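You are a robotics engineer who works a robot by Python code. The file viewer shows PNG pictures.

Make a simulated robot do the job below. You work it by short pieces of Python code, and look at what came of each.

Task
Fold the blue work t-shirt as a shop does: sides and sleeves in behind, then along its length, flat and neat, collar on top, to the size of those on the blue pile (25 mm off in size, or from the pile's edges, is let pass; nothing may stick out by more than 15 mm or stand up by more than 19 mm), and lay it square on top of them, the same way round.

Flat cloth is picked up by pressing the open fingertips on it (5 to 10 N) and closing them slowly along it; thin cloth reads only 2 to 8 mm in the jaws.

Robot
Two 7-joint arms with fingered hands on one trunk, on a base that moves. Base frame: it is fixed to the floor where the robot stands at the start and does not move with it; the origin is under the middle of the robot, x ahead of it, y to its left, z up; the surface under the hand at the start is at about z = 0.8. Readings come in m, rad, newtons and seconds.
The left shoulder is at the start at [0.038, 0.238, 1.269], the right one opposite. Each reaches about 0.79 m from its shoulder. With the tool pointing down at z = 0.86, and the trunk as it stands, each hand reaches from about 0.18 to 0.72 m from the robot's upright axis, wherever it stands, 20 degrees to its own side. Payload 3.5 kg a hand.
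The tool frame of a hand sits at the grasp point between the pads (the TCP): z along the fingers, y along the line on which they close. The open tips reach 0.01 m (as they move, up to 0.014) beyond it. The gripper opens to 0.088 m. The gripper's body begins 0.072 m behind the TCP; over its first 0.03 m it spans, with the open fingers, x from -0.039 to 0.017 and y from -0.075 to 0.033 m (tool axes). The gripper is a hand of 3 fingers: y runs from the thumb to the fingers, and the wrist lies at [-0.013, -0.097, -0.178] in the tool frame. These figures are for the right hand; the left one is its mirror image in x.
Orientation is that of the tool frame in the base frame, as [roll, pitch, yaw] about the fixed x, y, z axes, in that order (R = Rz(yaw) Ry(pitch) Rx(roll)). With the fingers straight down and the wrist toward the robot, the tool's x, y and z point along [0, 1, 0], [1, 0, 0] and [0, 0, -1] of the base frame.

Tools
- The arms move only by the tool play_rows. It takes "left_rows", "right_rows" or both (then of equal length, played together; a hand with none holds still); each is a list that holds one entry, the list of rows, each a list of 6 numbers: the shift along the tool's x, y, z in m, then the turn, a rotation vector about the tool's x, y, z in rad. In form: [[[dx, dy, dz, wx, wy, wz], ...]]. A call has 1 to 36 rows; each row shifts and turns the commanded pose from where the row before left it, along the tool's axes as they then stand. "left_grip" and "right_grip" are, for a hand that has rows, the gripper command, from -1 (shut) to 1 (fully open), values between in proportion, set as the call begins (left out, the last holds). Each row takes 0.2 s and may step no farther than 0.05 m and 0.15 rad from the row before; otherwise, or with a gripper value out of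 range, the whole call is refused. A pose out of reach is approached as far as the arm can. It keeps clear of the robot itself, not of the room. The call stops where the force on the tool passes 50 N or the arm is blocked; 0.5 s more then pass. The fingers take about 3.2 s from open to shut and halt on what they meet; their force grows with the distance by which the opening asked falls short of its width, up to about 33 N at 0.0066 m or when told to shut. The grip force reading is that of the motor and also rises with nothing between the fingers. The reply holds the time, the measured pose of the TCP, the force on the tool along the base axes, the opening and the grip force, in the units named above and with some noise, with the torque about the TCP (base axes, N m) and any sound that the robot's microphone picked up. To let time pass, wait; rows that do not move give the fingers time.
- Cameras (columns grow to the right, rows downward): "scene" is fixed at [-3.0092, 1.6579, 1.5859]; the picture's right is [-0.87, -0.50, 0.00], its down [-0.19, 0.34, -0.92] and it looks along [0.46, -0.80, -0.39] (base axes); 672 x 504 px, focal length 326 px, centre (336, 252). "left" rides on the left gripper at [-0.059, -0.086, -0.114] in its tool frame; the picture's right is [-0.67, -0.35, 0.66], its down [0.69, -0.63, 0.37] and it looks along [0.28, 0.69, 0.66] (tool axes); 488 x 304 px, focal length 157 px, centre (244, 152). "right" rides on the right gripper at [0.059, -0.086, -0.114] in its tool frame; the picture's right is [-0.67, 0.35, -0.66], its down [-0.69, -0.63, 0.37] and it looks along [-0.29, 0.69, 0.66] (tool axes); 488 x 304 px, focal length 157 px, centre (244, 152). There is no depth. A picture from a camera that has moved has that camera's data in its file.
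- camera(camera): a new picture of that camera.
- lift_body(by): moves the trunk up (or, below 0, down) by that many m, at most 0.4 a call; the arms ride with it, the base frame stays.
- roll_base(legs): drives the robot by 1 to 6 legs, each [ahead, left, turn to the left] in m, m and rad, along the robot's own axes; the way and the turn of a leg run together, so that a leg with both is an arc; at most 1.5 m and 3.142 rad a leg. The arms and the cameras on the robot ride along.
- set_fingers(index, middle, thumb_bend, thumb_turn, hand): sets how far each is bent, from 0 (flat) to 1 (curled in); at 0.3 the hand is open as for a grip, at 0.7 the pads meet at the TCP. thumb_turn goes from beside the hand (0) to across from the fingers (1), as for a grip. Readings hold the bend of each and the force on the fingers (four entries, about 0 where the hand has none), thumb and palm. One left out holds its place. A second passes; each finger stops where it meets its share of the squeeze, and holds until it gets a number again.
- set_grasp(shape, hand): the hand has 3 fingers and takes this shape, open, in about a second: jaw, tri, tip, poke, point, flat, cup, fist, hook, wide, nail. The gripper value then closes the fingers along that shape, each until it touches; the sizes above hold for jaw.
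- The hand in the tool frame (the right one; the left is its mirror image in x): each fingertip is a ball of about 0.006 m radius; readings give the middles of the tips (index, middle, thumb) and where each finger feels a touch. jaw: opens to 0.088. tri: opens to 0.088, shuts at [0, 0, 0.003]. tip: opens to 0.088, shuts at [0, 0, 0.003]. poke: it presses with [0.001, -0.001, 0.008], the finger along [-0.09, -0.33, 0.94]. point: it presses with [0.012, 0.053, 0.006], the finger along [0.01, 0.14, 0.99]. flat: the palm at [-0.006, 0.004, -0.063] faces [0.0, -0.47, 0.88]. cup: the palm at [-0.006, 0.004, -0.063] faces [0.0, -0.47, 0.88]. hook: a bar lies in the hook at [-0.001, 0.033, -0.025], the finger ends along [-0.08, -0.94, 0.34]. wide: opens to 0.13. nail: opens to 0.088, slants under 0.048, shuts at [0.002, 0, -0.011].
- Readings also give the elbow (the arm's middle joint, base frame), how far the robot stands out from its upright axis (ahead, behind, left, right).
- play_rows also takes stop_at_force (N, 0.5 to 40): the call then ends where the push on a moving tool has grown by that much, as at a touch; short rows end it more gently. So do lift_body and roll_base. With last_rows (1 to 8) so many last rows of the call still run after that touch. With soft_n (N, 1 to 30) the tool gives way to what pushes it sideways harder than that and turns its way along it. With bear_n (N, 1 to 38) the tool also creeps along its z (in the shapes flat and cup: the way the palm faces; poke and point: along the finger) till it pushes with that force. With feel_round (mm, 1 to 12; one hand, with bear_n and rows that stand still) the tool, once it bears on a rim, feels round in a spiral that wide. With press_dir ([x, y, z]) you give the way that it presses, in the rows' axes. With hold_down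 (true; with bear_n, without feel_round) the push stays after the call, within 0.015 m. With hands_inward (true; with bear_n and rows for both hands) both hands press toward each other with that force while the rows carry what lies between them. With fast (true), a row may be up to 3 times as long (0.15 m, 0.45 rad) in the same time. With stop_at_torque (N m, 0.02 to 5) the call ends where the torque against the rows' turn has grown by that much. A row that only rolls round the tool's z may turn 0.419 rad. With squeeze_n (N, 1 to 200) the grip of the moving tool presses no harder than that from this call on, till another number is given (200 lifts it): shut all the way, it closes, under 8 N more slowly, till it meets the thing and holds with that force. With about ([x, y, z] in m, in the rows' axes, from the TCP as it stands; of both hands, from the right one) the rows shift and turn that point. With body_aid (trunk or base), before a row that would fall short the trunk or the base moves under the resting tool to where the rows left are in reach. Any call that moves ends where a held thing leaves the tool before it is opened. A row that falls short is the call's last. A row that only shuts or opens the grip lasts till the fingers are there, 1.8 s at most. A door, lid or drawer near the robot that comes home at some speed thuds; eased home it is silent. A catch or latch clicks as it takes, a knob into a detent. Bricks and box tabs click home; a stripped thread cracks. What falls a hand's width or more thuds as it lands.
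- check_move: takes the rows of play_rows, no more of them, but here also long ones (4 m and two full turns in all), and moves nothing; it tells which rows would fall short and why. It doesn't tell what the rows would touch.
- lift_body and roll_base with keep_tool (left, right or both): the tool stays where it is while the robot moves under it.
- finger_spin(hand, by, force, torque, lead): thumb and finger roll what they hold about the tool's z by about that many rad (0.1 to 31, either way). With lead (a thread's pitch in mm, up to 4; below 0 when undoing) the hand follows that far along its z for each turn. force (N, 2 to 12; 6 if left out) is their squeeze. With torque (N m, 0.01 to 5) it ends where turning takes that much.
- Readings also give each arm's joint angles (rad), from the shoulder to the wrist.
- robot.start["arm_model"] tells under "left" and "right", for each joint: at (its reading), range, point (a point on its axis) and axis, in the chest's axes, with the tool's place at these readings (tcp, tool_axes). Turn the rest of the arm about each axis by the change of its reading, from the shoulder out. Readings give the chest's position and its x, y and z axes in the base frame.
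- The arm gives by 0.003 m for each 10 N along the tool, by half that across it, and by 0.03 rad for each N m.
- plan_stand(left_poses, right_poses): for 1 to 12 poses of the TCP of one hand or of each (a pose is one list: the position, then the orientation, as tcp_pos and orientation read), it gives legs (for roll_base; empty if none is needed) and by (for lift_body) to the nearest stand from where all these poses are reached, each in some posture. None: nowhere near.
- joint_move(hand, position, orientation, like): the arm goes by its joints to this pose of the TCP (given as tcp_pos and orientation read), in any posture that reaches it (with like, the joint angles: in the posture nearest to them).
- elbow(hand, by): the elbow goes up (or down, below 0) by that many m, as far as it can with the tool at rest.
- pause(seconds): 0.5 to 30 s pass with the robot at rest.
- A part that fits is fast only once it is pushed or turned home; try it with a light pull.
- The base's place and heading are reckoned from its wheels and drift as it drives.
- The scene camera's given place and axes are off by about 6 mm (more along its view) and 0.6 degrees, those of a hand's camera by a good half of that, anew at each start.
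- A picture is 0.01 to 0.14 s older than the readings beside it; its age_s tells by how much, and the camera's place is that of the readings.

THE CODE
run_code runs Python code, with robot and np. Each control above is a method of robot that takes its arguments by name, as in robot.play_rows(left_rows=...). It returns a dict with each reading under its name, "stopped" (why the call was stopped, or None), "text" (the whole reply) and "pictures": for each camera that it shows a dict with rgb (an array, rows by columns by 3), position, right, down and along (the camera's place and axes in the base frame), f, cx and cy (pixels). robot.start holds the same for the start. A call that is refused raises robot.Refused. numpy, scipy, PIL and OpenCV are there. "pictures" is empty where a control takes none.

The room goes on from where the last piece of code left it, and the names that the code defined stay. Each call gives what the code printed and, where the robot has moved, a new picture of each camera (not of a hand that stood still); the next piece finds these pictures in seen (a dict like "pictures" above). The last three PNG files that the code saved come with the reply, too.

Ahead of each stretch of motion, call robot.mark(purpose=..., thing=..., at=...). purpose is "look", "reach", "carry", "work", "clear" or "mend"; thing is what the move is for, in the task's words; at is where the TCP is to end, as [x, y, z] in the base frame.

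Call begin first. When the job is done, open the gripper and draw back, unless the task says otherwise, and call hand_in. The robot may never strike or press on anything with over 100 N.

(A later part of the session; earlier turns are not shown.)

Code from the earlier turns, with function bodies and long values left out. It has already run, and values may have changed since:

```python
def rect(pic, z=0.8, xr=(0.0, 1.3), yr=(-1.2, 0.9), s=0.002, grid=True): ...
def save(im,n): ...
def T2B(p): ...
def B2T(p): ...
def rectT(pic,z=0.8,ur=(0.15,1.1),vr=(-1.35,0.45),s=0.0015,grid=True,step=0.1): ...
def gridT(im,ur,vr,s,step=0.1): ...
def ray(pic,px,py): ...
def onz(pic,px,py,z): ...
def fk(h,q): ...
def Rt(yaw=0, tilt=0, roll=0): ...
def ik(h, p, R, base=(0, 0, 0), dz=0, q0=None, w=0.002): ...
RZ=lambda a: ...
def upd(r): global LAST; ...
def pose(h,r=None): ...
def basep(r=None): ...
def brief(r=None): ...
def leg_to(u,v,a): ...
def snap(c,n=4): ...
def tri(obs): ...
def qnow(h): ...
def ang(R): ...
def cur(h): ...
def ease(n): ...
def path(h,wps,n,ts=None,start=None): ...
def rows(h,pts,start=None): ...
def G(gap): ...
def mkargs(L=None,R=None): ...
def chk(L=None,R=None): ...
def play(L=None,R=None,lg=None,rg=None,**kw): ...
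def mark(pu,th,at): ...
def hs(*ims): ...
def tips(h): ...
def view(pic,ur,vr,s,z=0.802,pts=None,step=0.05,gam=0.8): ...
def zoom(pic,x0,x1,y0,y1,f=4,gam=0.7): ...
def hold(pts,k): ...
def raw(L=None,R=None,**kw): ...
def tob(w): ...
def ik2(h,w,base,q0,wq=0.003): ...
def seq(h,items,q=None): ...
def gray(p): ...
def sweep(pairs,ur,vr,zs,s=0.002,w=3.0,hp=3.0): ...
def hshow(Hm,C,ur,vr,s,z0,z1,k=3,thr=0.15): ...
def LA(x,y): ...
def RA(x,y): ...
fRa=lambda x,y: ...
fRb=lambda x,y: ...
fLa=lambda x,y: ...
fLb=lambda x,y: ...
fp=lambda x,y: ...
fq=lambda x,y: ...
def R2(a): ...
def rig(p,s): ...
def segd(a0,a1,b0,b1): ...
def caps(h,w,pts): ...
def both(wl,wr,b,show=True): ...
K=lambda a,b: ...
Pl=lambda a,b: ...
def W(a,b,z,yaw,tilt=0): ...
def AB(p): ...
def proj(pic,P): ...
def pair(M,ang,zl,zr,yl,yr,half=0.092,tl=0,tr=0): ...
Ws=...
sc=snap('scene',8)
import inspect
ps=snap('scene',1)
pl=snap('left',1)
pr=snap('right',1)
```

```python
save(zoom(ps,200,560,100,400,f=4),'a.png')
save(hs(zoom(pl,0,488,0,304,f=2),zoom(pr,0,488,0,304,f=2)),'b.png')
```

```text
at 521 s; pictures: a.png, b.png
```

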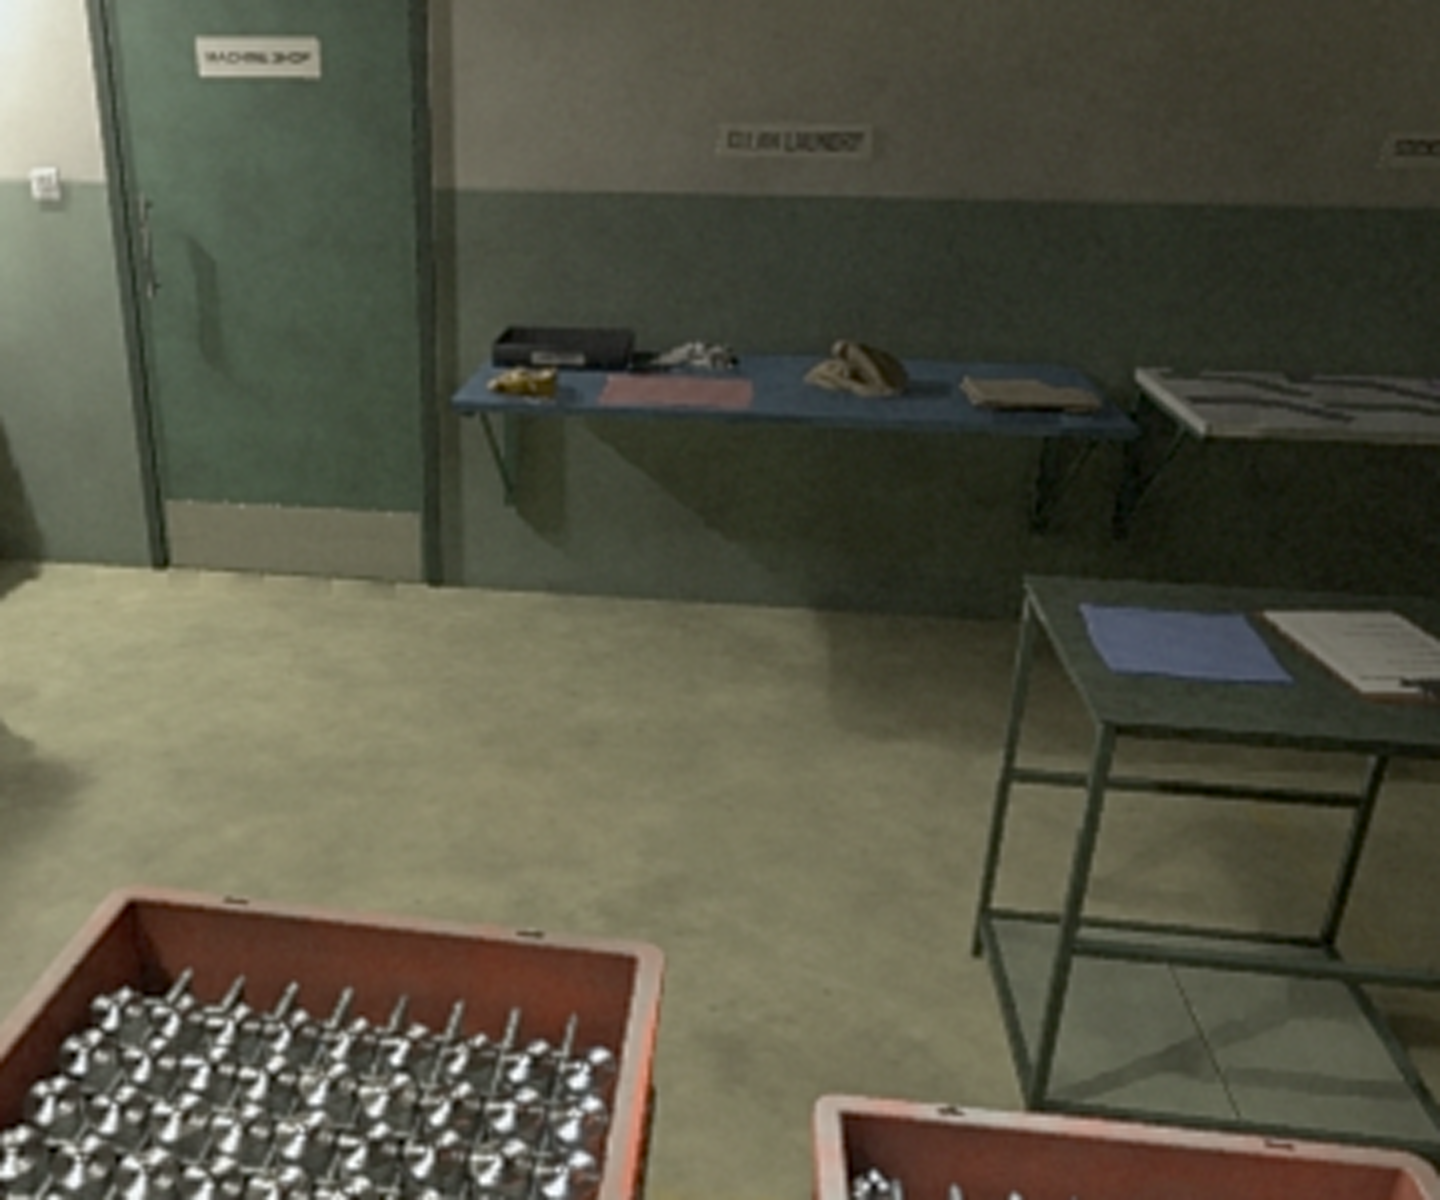

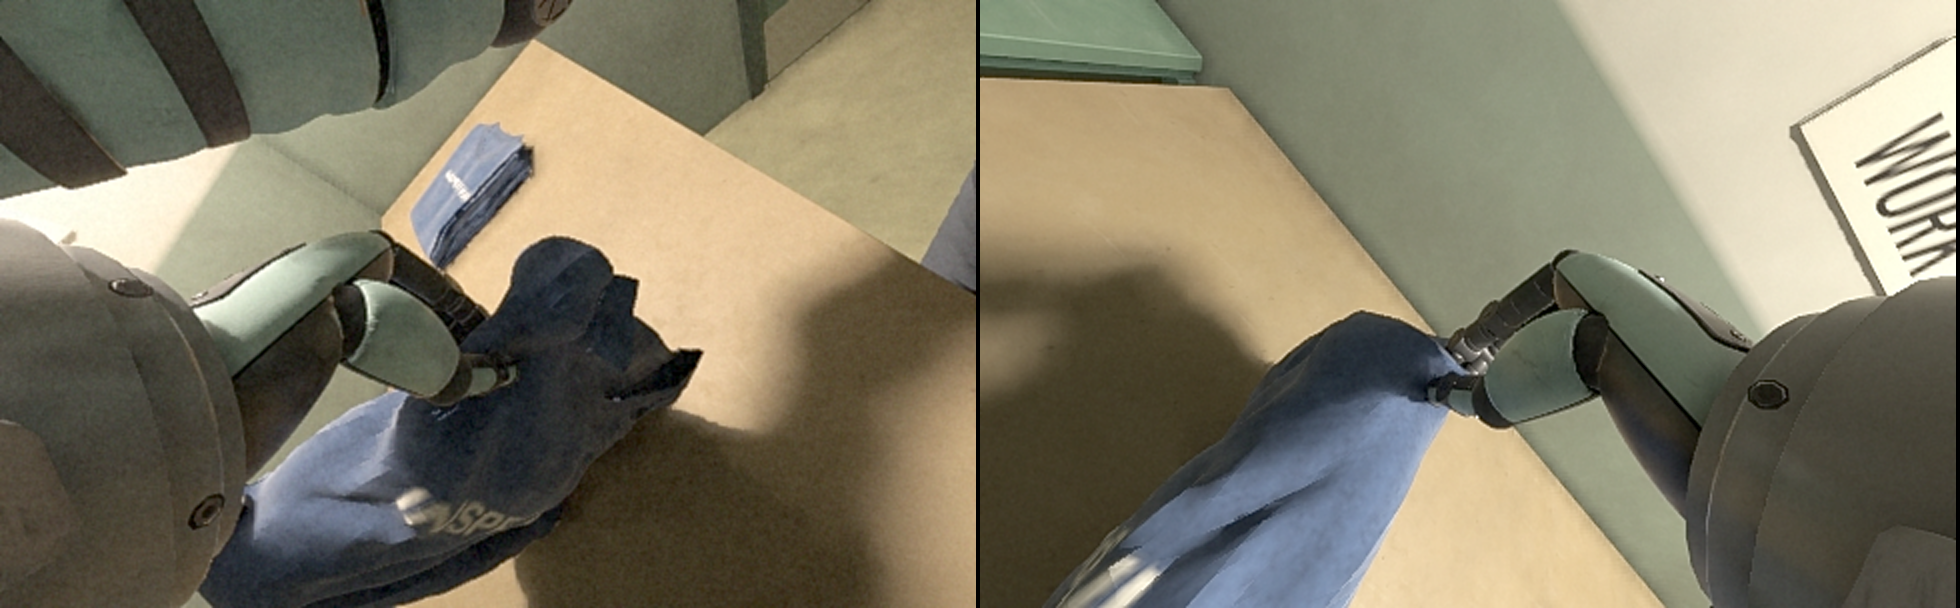

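```python
ps=snap('scene',6); pl=snap('left',8)
print(proj(ps,[0.6,-0.2,0.9]),proj(ps,[0.6,-0.85,0.85]))
save(zoom(ps,0,260,140,330,f=6),'a.png')
save(zoom(pl,190,290,45,150,f=10),'b.png')
```

```text
(np.float64(99.23420542871202), np.float64(189.64297844378027)) (np.float64(145.4608133752702), np.float64(182.34014448201754))
at 521 s; pictures: a.png, b.png
```

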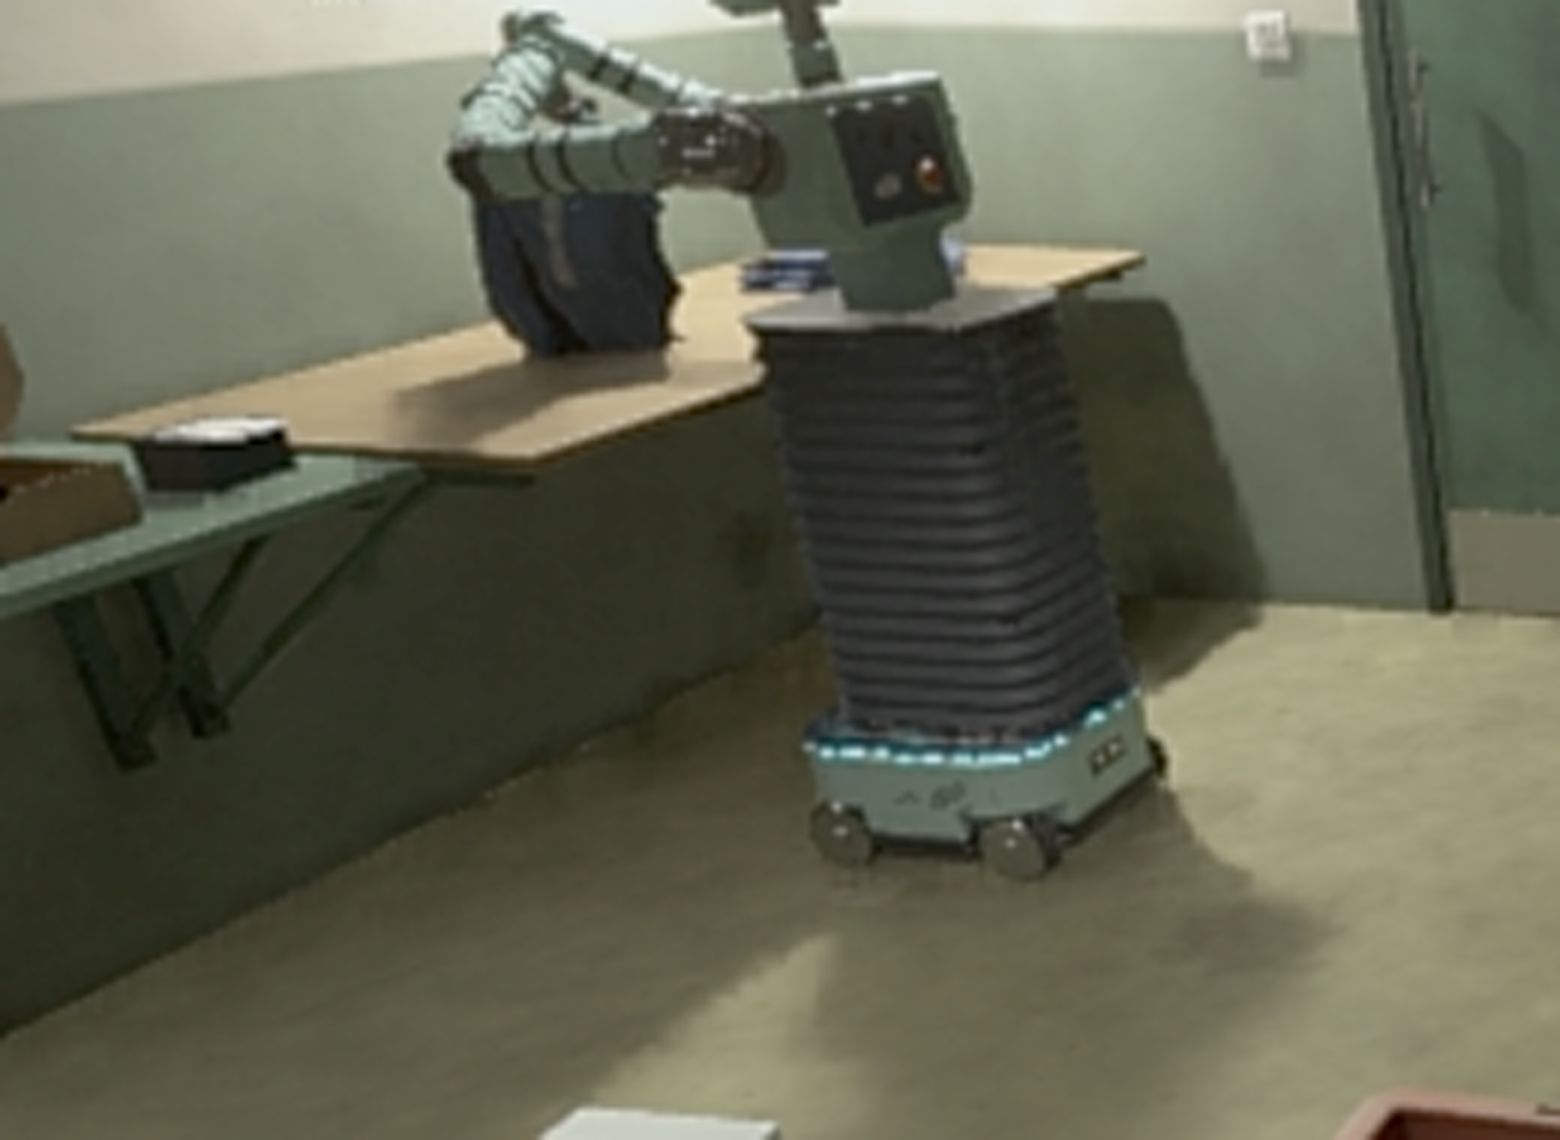

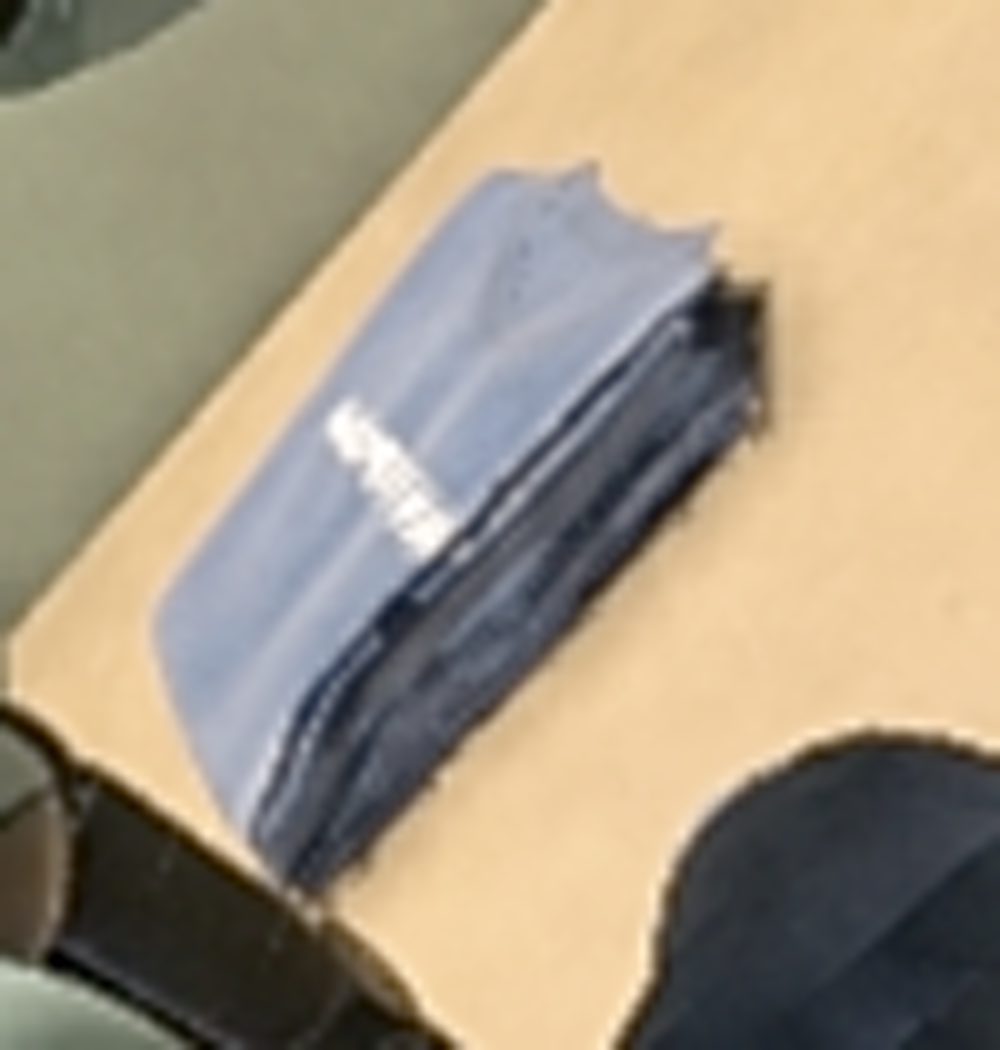

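```python
L=path('left',[w[0] for w in Ws[:3]],20,ts=[0,.33,.66,1]); R=path('right',[w[1] for w in Ws[:3]],20,ts=[0,.33,.66,1])
t=chk(L,R)
if 'short' not in t:
    mark('mend','blue work t-shirt',Ws[-1][0])
    play(L,R)
    ps=snap('scene',4); pl=snap('left',2); pr=snap('right',2)
    save(zoom(ps,30,170,140,240,f=8),'a.png')
    save(hs(zoom(pl,0,488,0,304,f=2),zoom(pr,0,488,0,304,f=2)),'b.png')
```

```text
left_rows max step 0.015 0.033
right_rows max step 0.011 0.046
every row is in reach
left fingertips at the last pose, as now bent (base frame): [[0.555, 0.149, 1.082], [0.567, 0.152, 1.082], [0.555, 0.168, 1.083]]
right fingertips at the last pose, as now bent (base frame): [[0.62, -0.01, 1.11], [0.622, -0.024, 1.11], [0.604, -0.015, 1.111]]
t 525.9 stopped None base [ 0.002 -0.148 -0.002] chest z 1.1811
left [ 0.5775 -0.0503  1.0852] roll,tilt,yaw [ 0.     0.002 -1.806] F [-3.4 -2.7 -0.4] gap 0.0061 gf 16.3 ff [0.1, 0.0, 0.0, 0.0, 0.0, 0.0] elb [0.361 0.157 1.177] q [1.468, 0.609, -0.695, 0.963, 2.485, -2.073, -0.422]
right [ 0.5727 -0.2327  1.1135] roll,tilt,yaw [ 0.004  0.002 -0.304] F [2.1 5.4 0.8] gap 0.0 gf 16.4 ff [0.1, 0.1, 0.0, 0.0, 0.1, 0.1] elb [ 0.358 -0.415  1.119] q [1.332, 0.393, -0.501, 1.595, 1.709, -2.826, 2.311]
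at 527 s; pictures: scene, right, left, a.png, b.png
```

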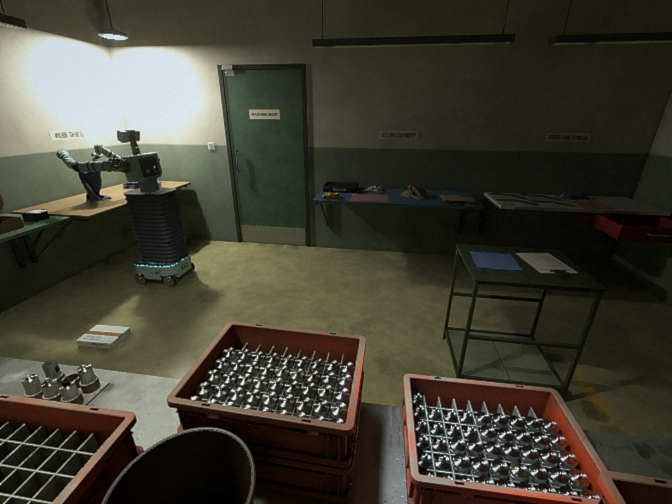

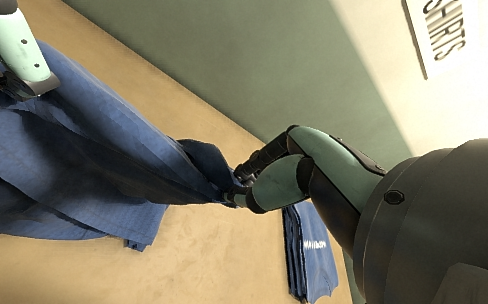

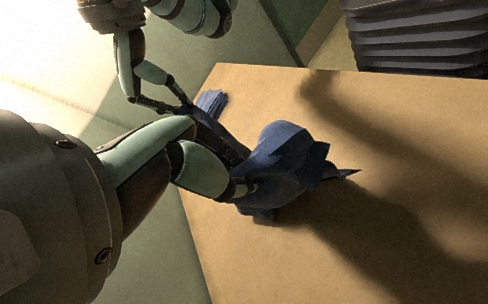

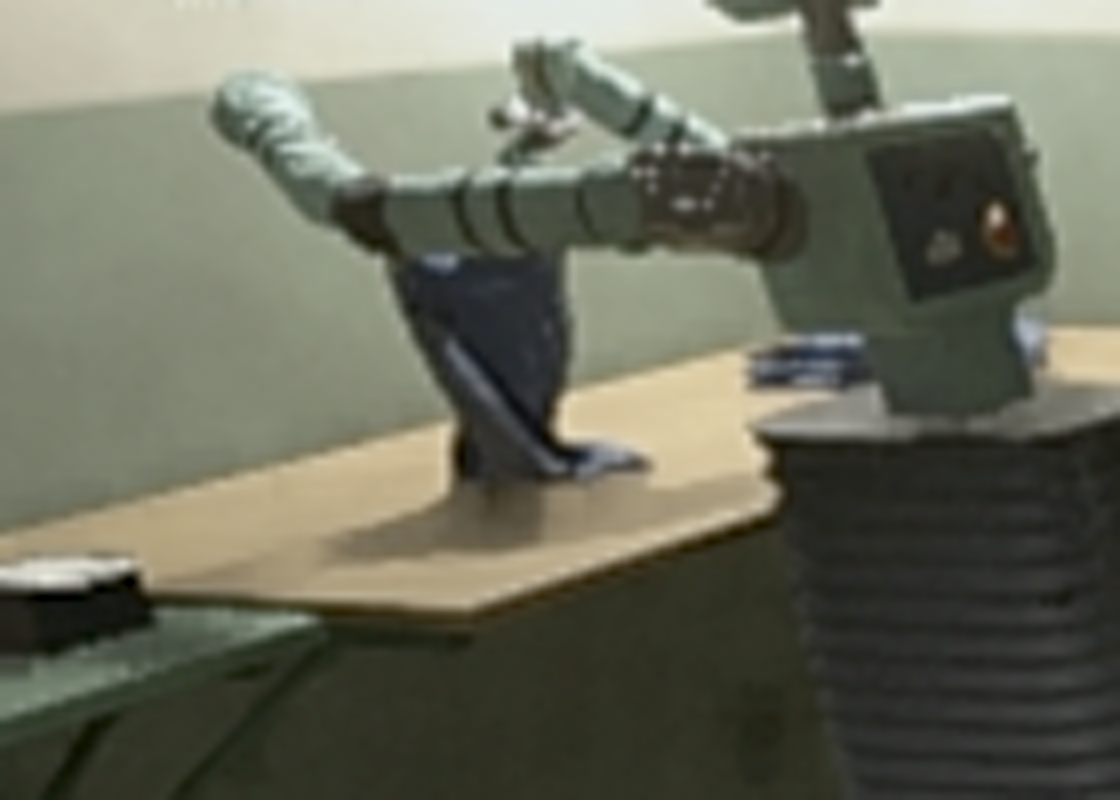

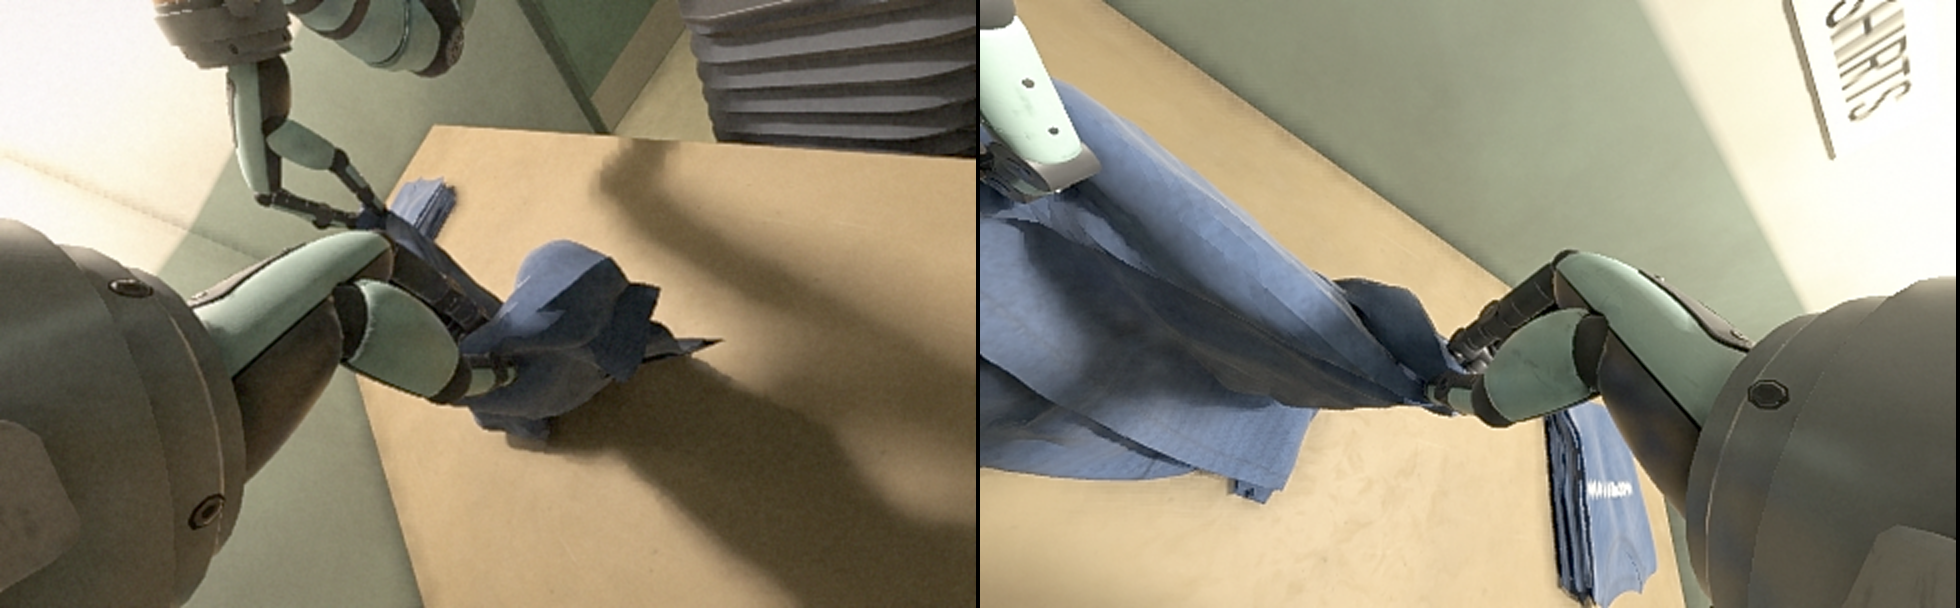

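```python
pr=snap('right',6); pl=snap('left',6)
save(hs(view(pr,(0.25,0.95),(-0.6,0.2),0.001),view(pl,(0.25,0.95),(-0.6,0.2),0.001)),'a.png')
save(zoom(pr,0,260,0,304,f=4),'b.png')
save(zoom(pr,270,360,190,304,f=10),'c.png')
```

```text
at 527 s; pictures: a.png, b.png, c.png
```

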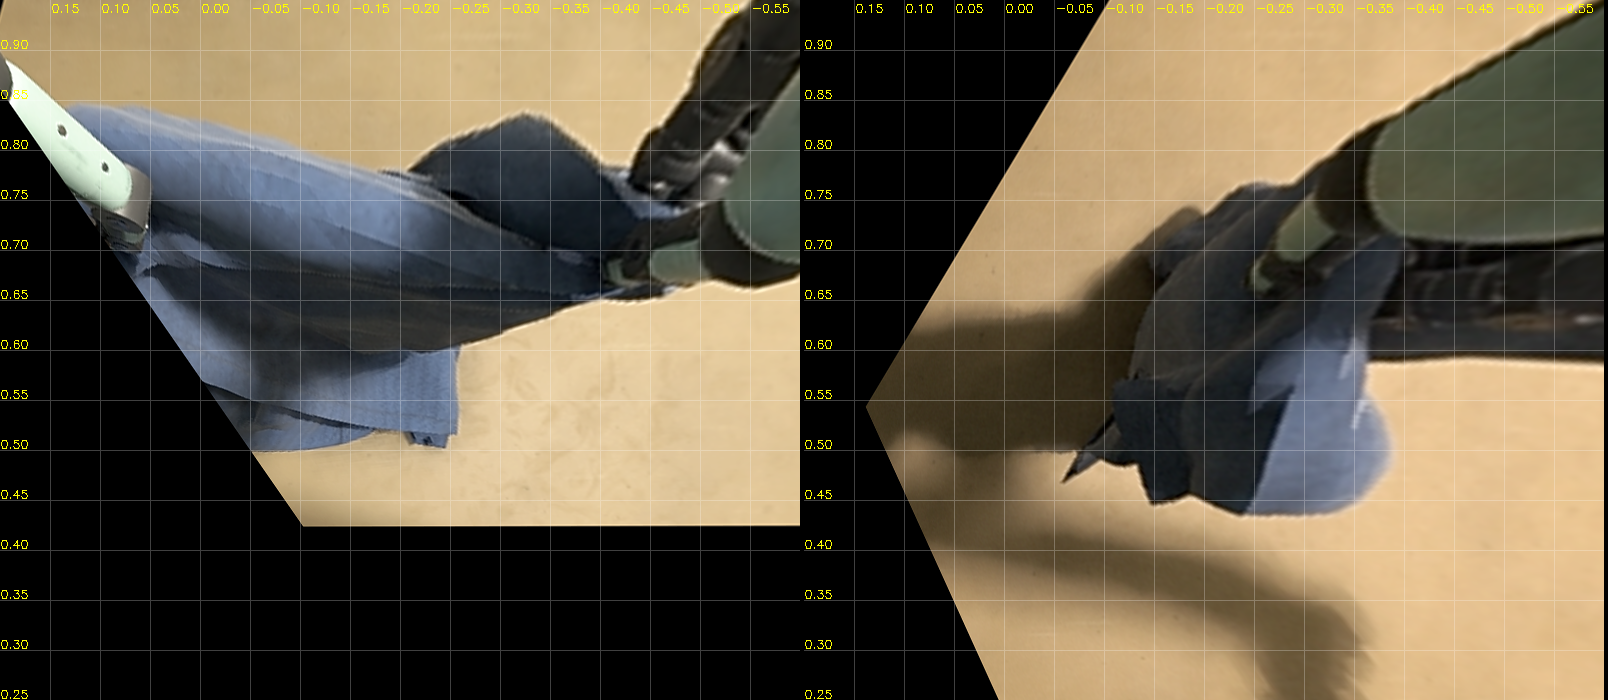

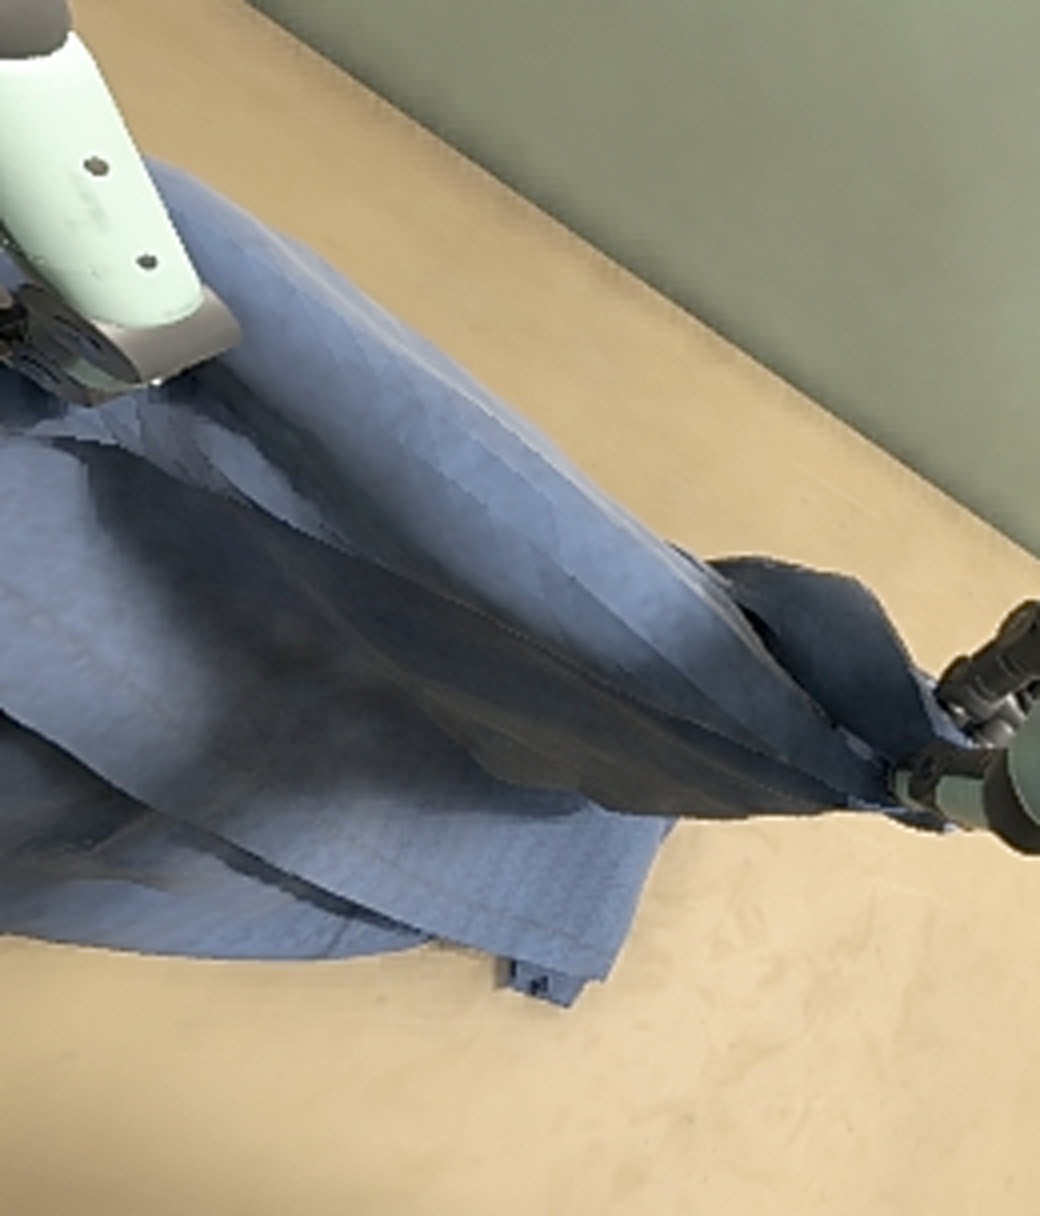

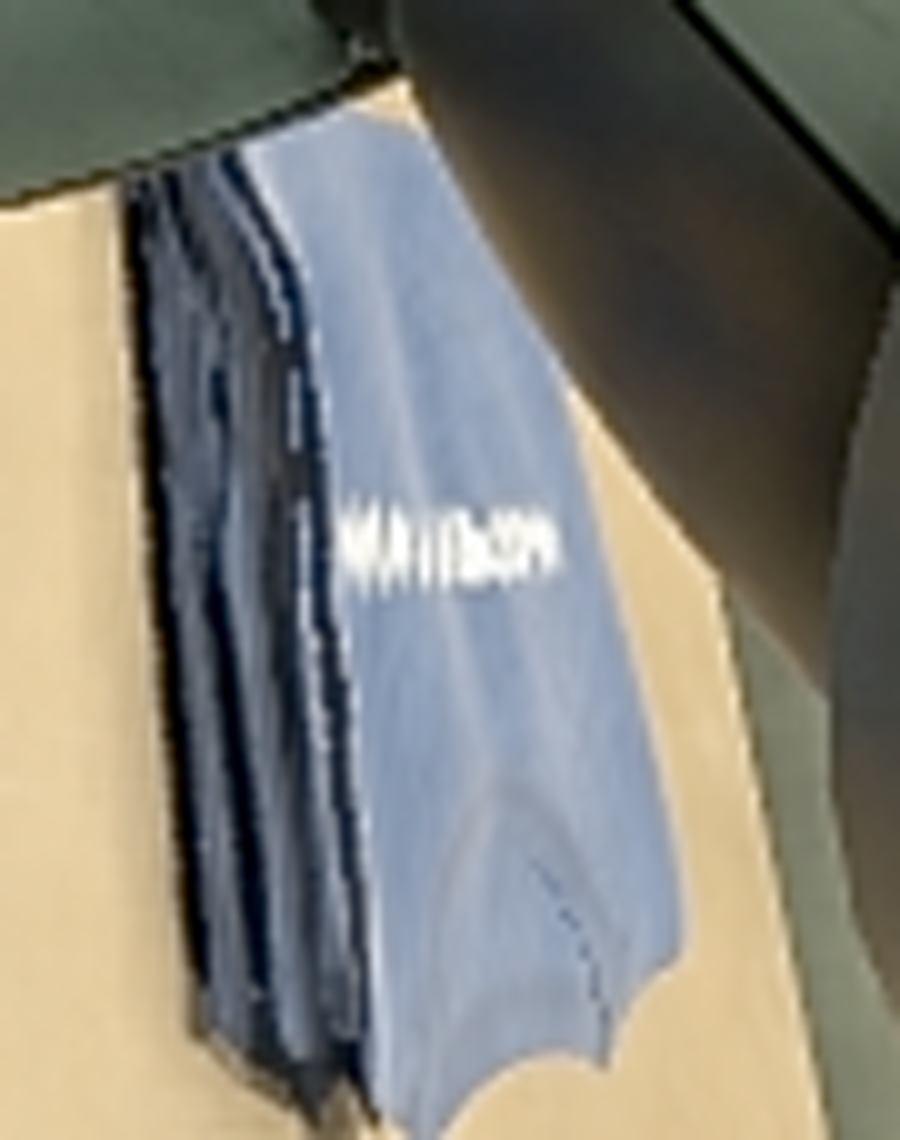

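```python
for z in (1.2,1.25,1.3):
  for u in (0.66,0.70,0.74):
    for rl in (0,0.4,-0.4):
        L=path('left',[[u,-0.05,z,-1.8,0,rl]],14); R=path('right',[[u,-0.232,z+0.02,-0.2,abs(rl),0]],14)
        t=robot.check_move(**mkargs(L,R))['text']
        print(z,u,rl,t.split('\n')[0][:150])
```

```text
1.2 0.66 0 left hand would fall short: row 7, 8, 9, 10, 11, 12, 13, 14 (row 7: the arm is stretched; short by 0.011 m and 0.0 rad; no clear posture reaches the l
1.2 0.66 0.4 every row is in reach
1.2 0.66 -0.4 left hand would fall short: row 5, 6, 7, 8, 9, 10, 11, 12, 13, 14 (row 5: the arm is stretched; short by 0.008 m and 0.017 rad; no clear posture reach
1.2 0.7 0 left hand would fall short: row 6, 7, 8, 9, 10, 11, 12, 13, 14 (row 6: the arm is stretched; short by 0.016 m and 0.0 rad; no clear posture reaches th
1.2 0.7 0.4 left hand would fall short: row 9, 10, 11, 12, 13, 14 (row 9: the arm is stretched; short by 0.015 m and 0.035 rad; no clear posture reaches the last 
1.2 0.7 -0.4 left hand would fall short: row 4, 5, 6, 7, 8, 9, 10, 11, 12, 13, 14 (row 4: the arm is stretched; short by 0.003 m and 0.0 rad; no clear posture reac
1.2 0.74 0 left hand would fall short: row 5, 6, 7, 8, 9, 10, 11, 12, 13, 14 (row 5: the arm is stretched; short by 0.014 m and 0.0 rad; no clear posture reaches
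1.2 0.74 0.4 left hand would fall short: row 7, 8, 9, 10, 11, 12, 13, 14 (row 7: the arm is stretched; short by 0.021 m and 0.035 rad; no clear posture reaches the
1.2 0.74 -0.4 left hand would fall short: row 4, 5, 6, 7, 8, 9, 10, 11, 12, 13, 14 (row 4: the arm is stretched; short by 0.01 m and 0.017 rad; no clear posture rea
1.25 0.66 0 left hand would fall short: row 7, 8, 9, 10, 11, 12, 13, 14 (row 7: the arm is stretched; short by 0.016 m and 0.0 rad; no clear posture reaches the l
1.25 0.66 0.4 left hand would fall short: row 12, 13 (row 12: the arm is stretched; short by 0.009 m and 0.017 rad; the last pose is in reach with the trunk moved b
1.25 0.66 -0.4 left hand would fall short: row 5, 6, 7, 8, 9, 10, 11, 12, 13, 14 (row 5: the arm is stretched; short by 0.013 m and 0.035 rad; no clear posture reach
1.25 0.7 0 left hand would fall short: row 5, 6, 7, 8, 9, 10, 11, 12, 13, 14 (row 5: the arm is stretched; short by 0.004 m and 0.0 rad; no clear posture reaches
1.25 0.7 0.4 left hand would fall short: row 8, 9, 10, 11, 12, 13, 14 (row 8: the arm is stretched; short by 0.016 m and 0.035 rad; no clear posture reaches the la
1.25 0.7 -0.4 left hand would fall short: row 4, 5, 6, 7, 8, 9, 10, 11, 12, 13, 14 (row 4: the arm is stretched; short by 0.005 m and 0.017 rad; no clear posture re
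1.25 0.74 0 left hand would fall short: row 5, 6, 7, 8, 9, 10, 11, 12, 13, 14 (row 5: the arm is stretched; short by 0.019 m and 0.0 rad; no clear posture reaches
1.25 0.74 0.4 left hand would fall short: row 6, 7, 8, 9, 10, 11, 12, 13, 14 (row 6: the arm is stretched; short by 0.01 m and 0.017 rad; no clear posture reaches t
1.25 0.74 -0.4 left hand would fall short: row 4, 5, 6, 7, 8, 9, 10, 11, 12, 13, 14 (row 4: the arm is stretched; short by 0.014 m and 0.017 rad; no clear posture re
1.3 0.66 0 left hand would fall short: row 6, 7, 8, 9, 10, 11, 12, 13, 14 (row 6: the arm is stretched; short by 0.01 m and 0.0 rad; no clear posture reaches the
1.3 0.66 0.4 left hand would fall short: row 10, 11, 12, 13, 14 (row 10: the arm is stretched; short by 0.021 m and 0.035 rad; no clear posture reaches the last po
1.3 0.66 -0.4 left hand would fall short: row 5, 6, 7, 8, 9, 10, 11, 12, 13, 14 (row 5: the arm is stretched; short by 0.018 m and 0.035 rad; no clear posture reach
1.3 0.7 0 left hand would fall short: row 5, 6, 7, 8, 9, 10, 11, 12, 13, 14 (row 5: the arm is stretched; short by 0.01 m and 0.0 rad; no clear posture reaches 
1.3 0.7 0.4 left hand would fall short: row 7, 8, 9, 10, 11, 12, 13, 14 (row 7: the arm is stretched; short by 0.01 m and 0.017 rad; no clear posture reaches the 
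1.3 0.7 -0.4 left hand would fall short: row 4, 5, 6, 7, 8, 9, 10, 11, 12, 13, 14 (row 4: the arm is stretched; short by 0.009 m and 0.017 rad; no clear posture re
1.3 0.74 0 left hand would fall short: row 5, 6, 7, 8, 9, 10, 11, 12, 13, 14 (row 5: the arm is stretched; short by 0.024 m and 0.0 rad; no clear posture reaches
1.3 0.74 0.4 left hand would fall short: row 6, 7, 8, 9, 10, 11, 12, 13, 14 (row 6: the arm is stretched; short by 0.018 m and 0.017 rad; no clear posture reaches 
1.3 0.74 -0.4 left hand would fall short: row 4, 5, 6, 7, 8, 9, 10, 11, 12, 13, 14 (row 4: the arm is stretched; short by 0.016 m and 0.017 rad; no clear posture re
at 527 s; pictures: scene
```

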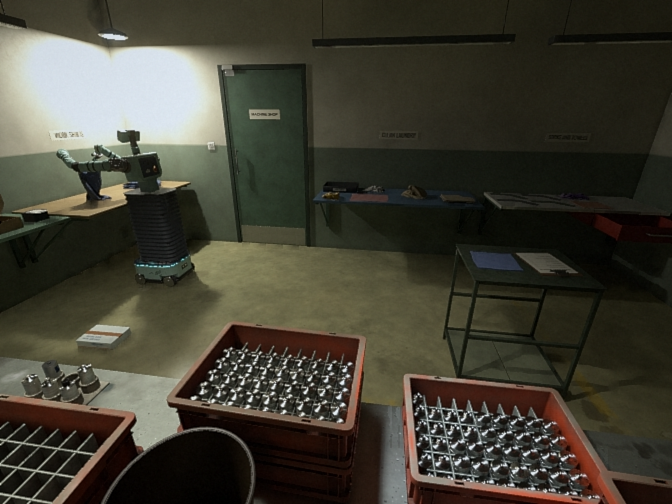

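```python
for z in (1.24,1.3):
  for u in (0.70,0.74):
    for yw,rl in ((-1.4,0.5),(-1.4,0.8),(-1.1,0.6),(-1.6,0.8)):
        L=path('left',[[u,-0.05,z,yw,0,rl]],14); R=path('right',[[u,-0.232,z+0.02,-0.2,0.6,0]],14)
        t=robot.check_move(**mkargs(L,R))['text']
        print(z,u,yw,rl,t.split('\n')[0][:110])
```

```text
1.24 0.7 -1.4 0.5 every row is in reach
1.24 0.7 -1.4 0.8 every row is in reach
1.24 0.7 -1.1 0.6 every row is in reach
1.24 0.7 -1.6 0.8 every row is in reach
1.24 0.74 -1.4 0.5 left hand would fall short: row 9, 10, 11, 12, 13, 14 (row 9: the arm is stretched; short by 0.005 m and 0.017
1.24 0.74 -1.4 0.8 every row is in reach
1.24 0.74 -1.1 0.6 every row is in reach
1.24 0.74 -1.6 0.8 every row is in reach
1.3 0.7 -1.4 0.5 left hand would fall short: row 12, 13, 14 (row 12: the arm is stretched; short by 0.017 m and 0.035 rad; the 
1.3 0.7 -1.4 0.8 every row is in reach
1.3 0.7 -1.1 0.6 every row is in reach
1.3 0.7 -1.6 0.8 every row is in reach
1.3 0.74 -1.4 0.5 left hand would fall short: row 8, 9, 10, 11, 12, 13, 14 (row 8: the arm is stretched; short by 0.015 m and 0.
1.3 0.74 -1.4 0.8 every row is in reach
1.3 0.74 -1.1 0.6 left hand would fall short: row 12, 13, 14 (row 12: the arm is stretched; short by 0.019 m and 0.052 rad; no c
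1.3 0.74 -1.6 0.8 left hand would fall short: row 12, 13 (row 12: the arm is stretched; short by 0.019 m and 0.052 rad; no clear
at 527 s; pictures: scene
```

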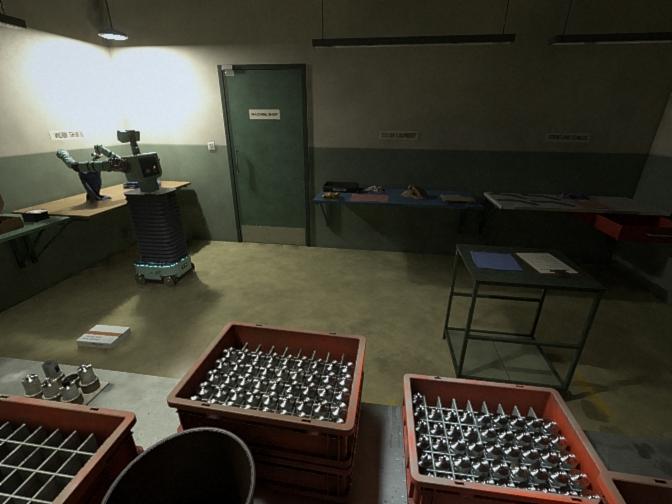

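```python
L=path('left',[[0.74,-0.05,1.27,-1.45,0,0.8]],16); R=path('right',[[0.74,-0.232,1.295,-0.2,0.6,0]],16)
t=chk(L,R)
if 'short' not in t:
    mark('mend','blue work t-shirt',[0.35,-0.05,0.835])
    play(L,R)
    ps=snap('scene',4); pl=snap('left',2); pr=snap('right',2)
    save(zoom(ps,30,170,120,230,f=8),'a.png')
```

```text
left_rows max step 0.021 0.075
right_rows max step 0.021 0.052
every row is in reach
left fingertips at the last pose, as now bent (base frame): [[0.712, 0.209, 1.266], [0.721, 0.211, 1.274], [0.705, 0.226, 1.27]]
right fingertips at the last pose, as now bent (base frame): [[0.777, 0.052, 1.294], [0.779, 0.038, 1.295], [0.765, 0.046, 1.287]]
t 530.4 stopped None base [ 0.002 -0.148 -0.002] chest z 1.1823
left [ 0.7404 -0.0495  1.2695] roll,tilt,yaw [ 0.798 -0.01  -1.451] F [-2.5 -0.2 -0.8] gap 0.0061 gf 15.7 ff [0.1, 0.0, 0.1, 0.1, 0.0, 0.0] elb [0.359 0.099 1.275] q [1.812, 0.513, -0.593, 0.583, 1.719, -1.377, -0.955]
right [ 0.7395 -0.2295  1.296 ] roll,tilt,yaw [-0.004  0.597 -0.195] F [1.  4.9 1.5] gap 0.0 gf 15.6 ff [0.1, 0.0, 0.1, 0.0, 0.0, 0.1] elb [ 0.364 -0.373  1.255] q [1.782, 0.405, -0.703, 0.902, 0.754, -1.55, 1.323]
at 535 s; pictures: scene, right, left, a.png
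```

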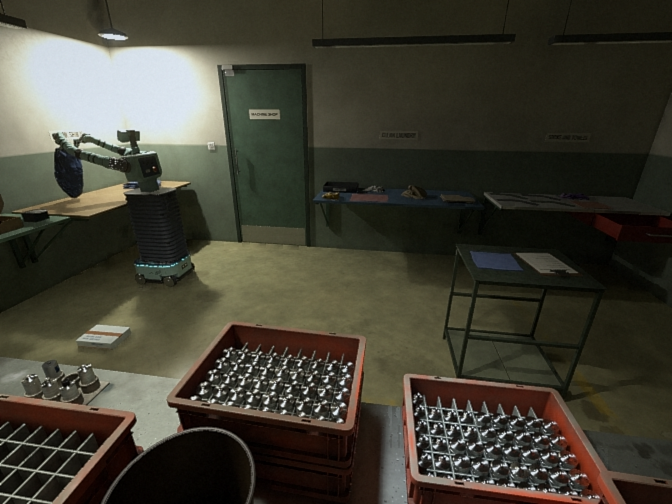

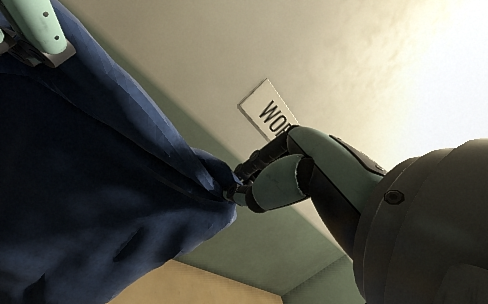

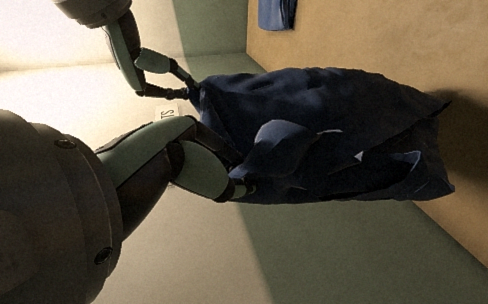

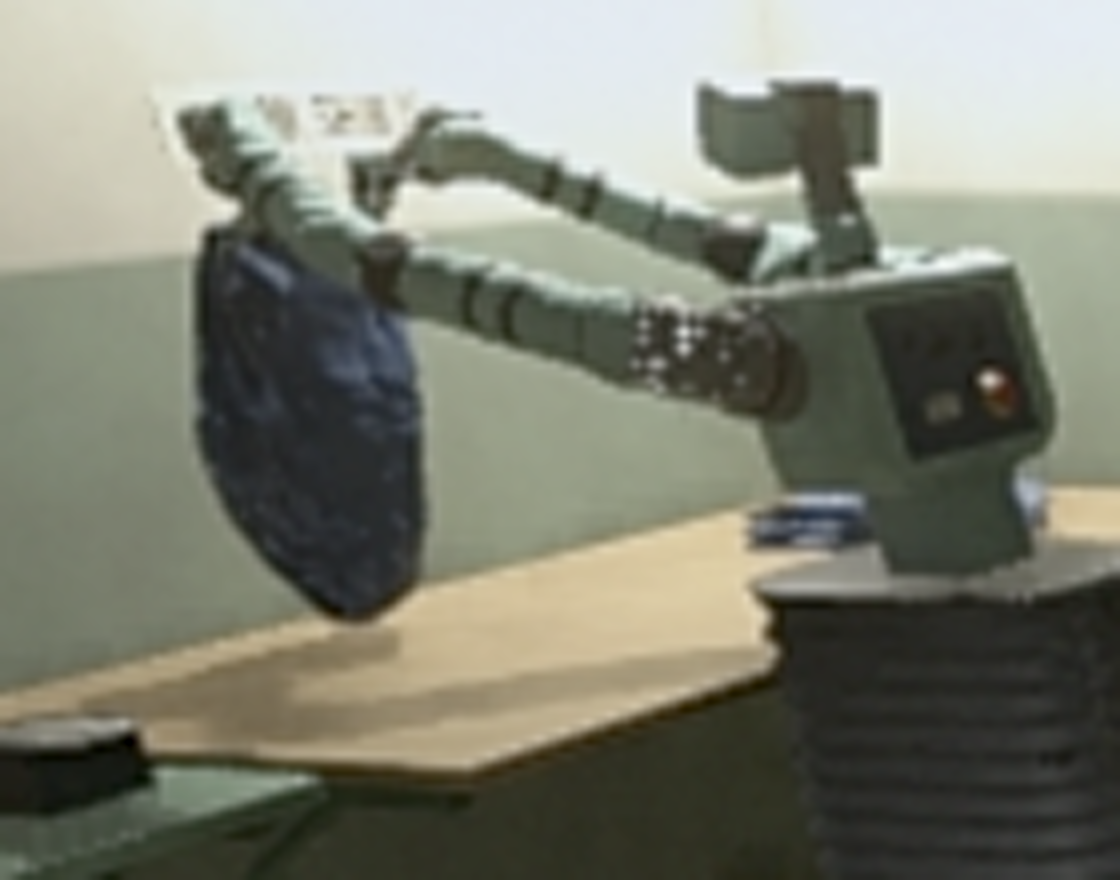

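```python
wl=[[0.71,-0.05,1.215,-1.5,0,0.7],[0.53,-0.05,1.025,-1.85,0,0.3],[0.349,-0.05,0.832,-2.2,0,0]]
wr=[[0.705,-0.231,1.24,-0.2,0.5,0],[0.51,-0.231,1.04,-0.25,0.2,0],[0.311,-0.23,0.832,-0.25,0,0]]
L=path('left',wl,26,ts=[0,.12,.56,1]); R=path('right',wr,26,ts=[0,.12,.56,1])
t=chk(L,R)
if 'short' not in t:
    play(L,R)
    ps=snap('scene',4); pl=snap('left',4); pr=snap('right',4)
    save(zoom(ps,30,170,150,230,f=8),'a.png')
    save(hs(view(pl,(0.2,0.95),(-0.45,0.25),0.001),view(pr,(0.2,0.95),(-0.45,0.25),0.001)),'b.png')
```

```text
left_rows max step 0.032 0.067
right_rows max step 0.035 0.036
every row is in reach
left fingertips at the last pose, as now bent (base frame): [[0.341, 0.066, 0.828], [0.352, 0.06, 0.827], [0.351, 0.083, 0.829]]
right fingertips at the last pose, as now bent (base frame): [[0.377, -0.101, 0.827], [0.377, -0.115, 0.828], [0.362, -0.105, 0.828]]
t 545.3 stopped None base [ 0.002 -0.148 -0.002] chest z 1.1817
left [ 0.3497 -0.0538  0.8315] roll,tilt,yaw [ 0.009  0.004 -2.19 ] F [-2.2  0.7  0.8] gap 0.0055 gf 16.2 ff [0.1, 0.0, 0.1, 0.0, 0.0, 0.0] elb [0.245 0.253 1.01 ] q [0.742, 0.756, -0.873, 1.854, 2.053, -1.639, -0.714]
right [ 0.3114 -0.2329  0.8318] roll,tilt,yaw [ 0.     0.007 -0.253] F [2.3 2.1 4.2] gap 0.0 gf 15.6 ff [0.0, 0.0, 0.0, 0.0, 0.0, 0.0] elb [ 0.202 -0.499  0.939] q [0.567, 0.51, -1.199, 2.327, 1.066, -2.676, 2.707]
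at 546 s; pictures: scene, right, left, a.png, b.png
```

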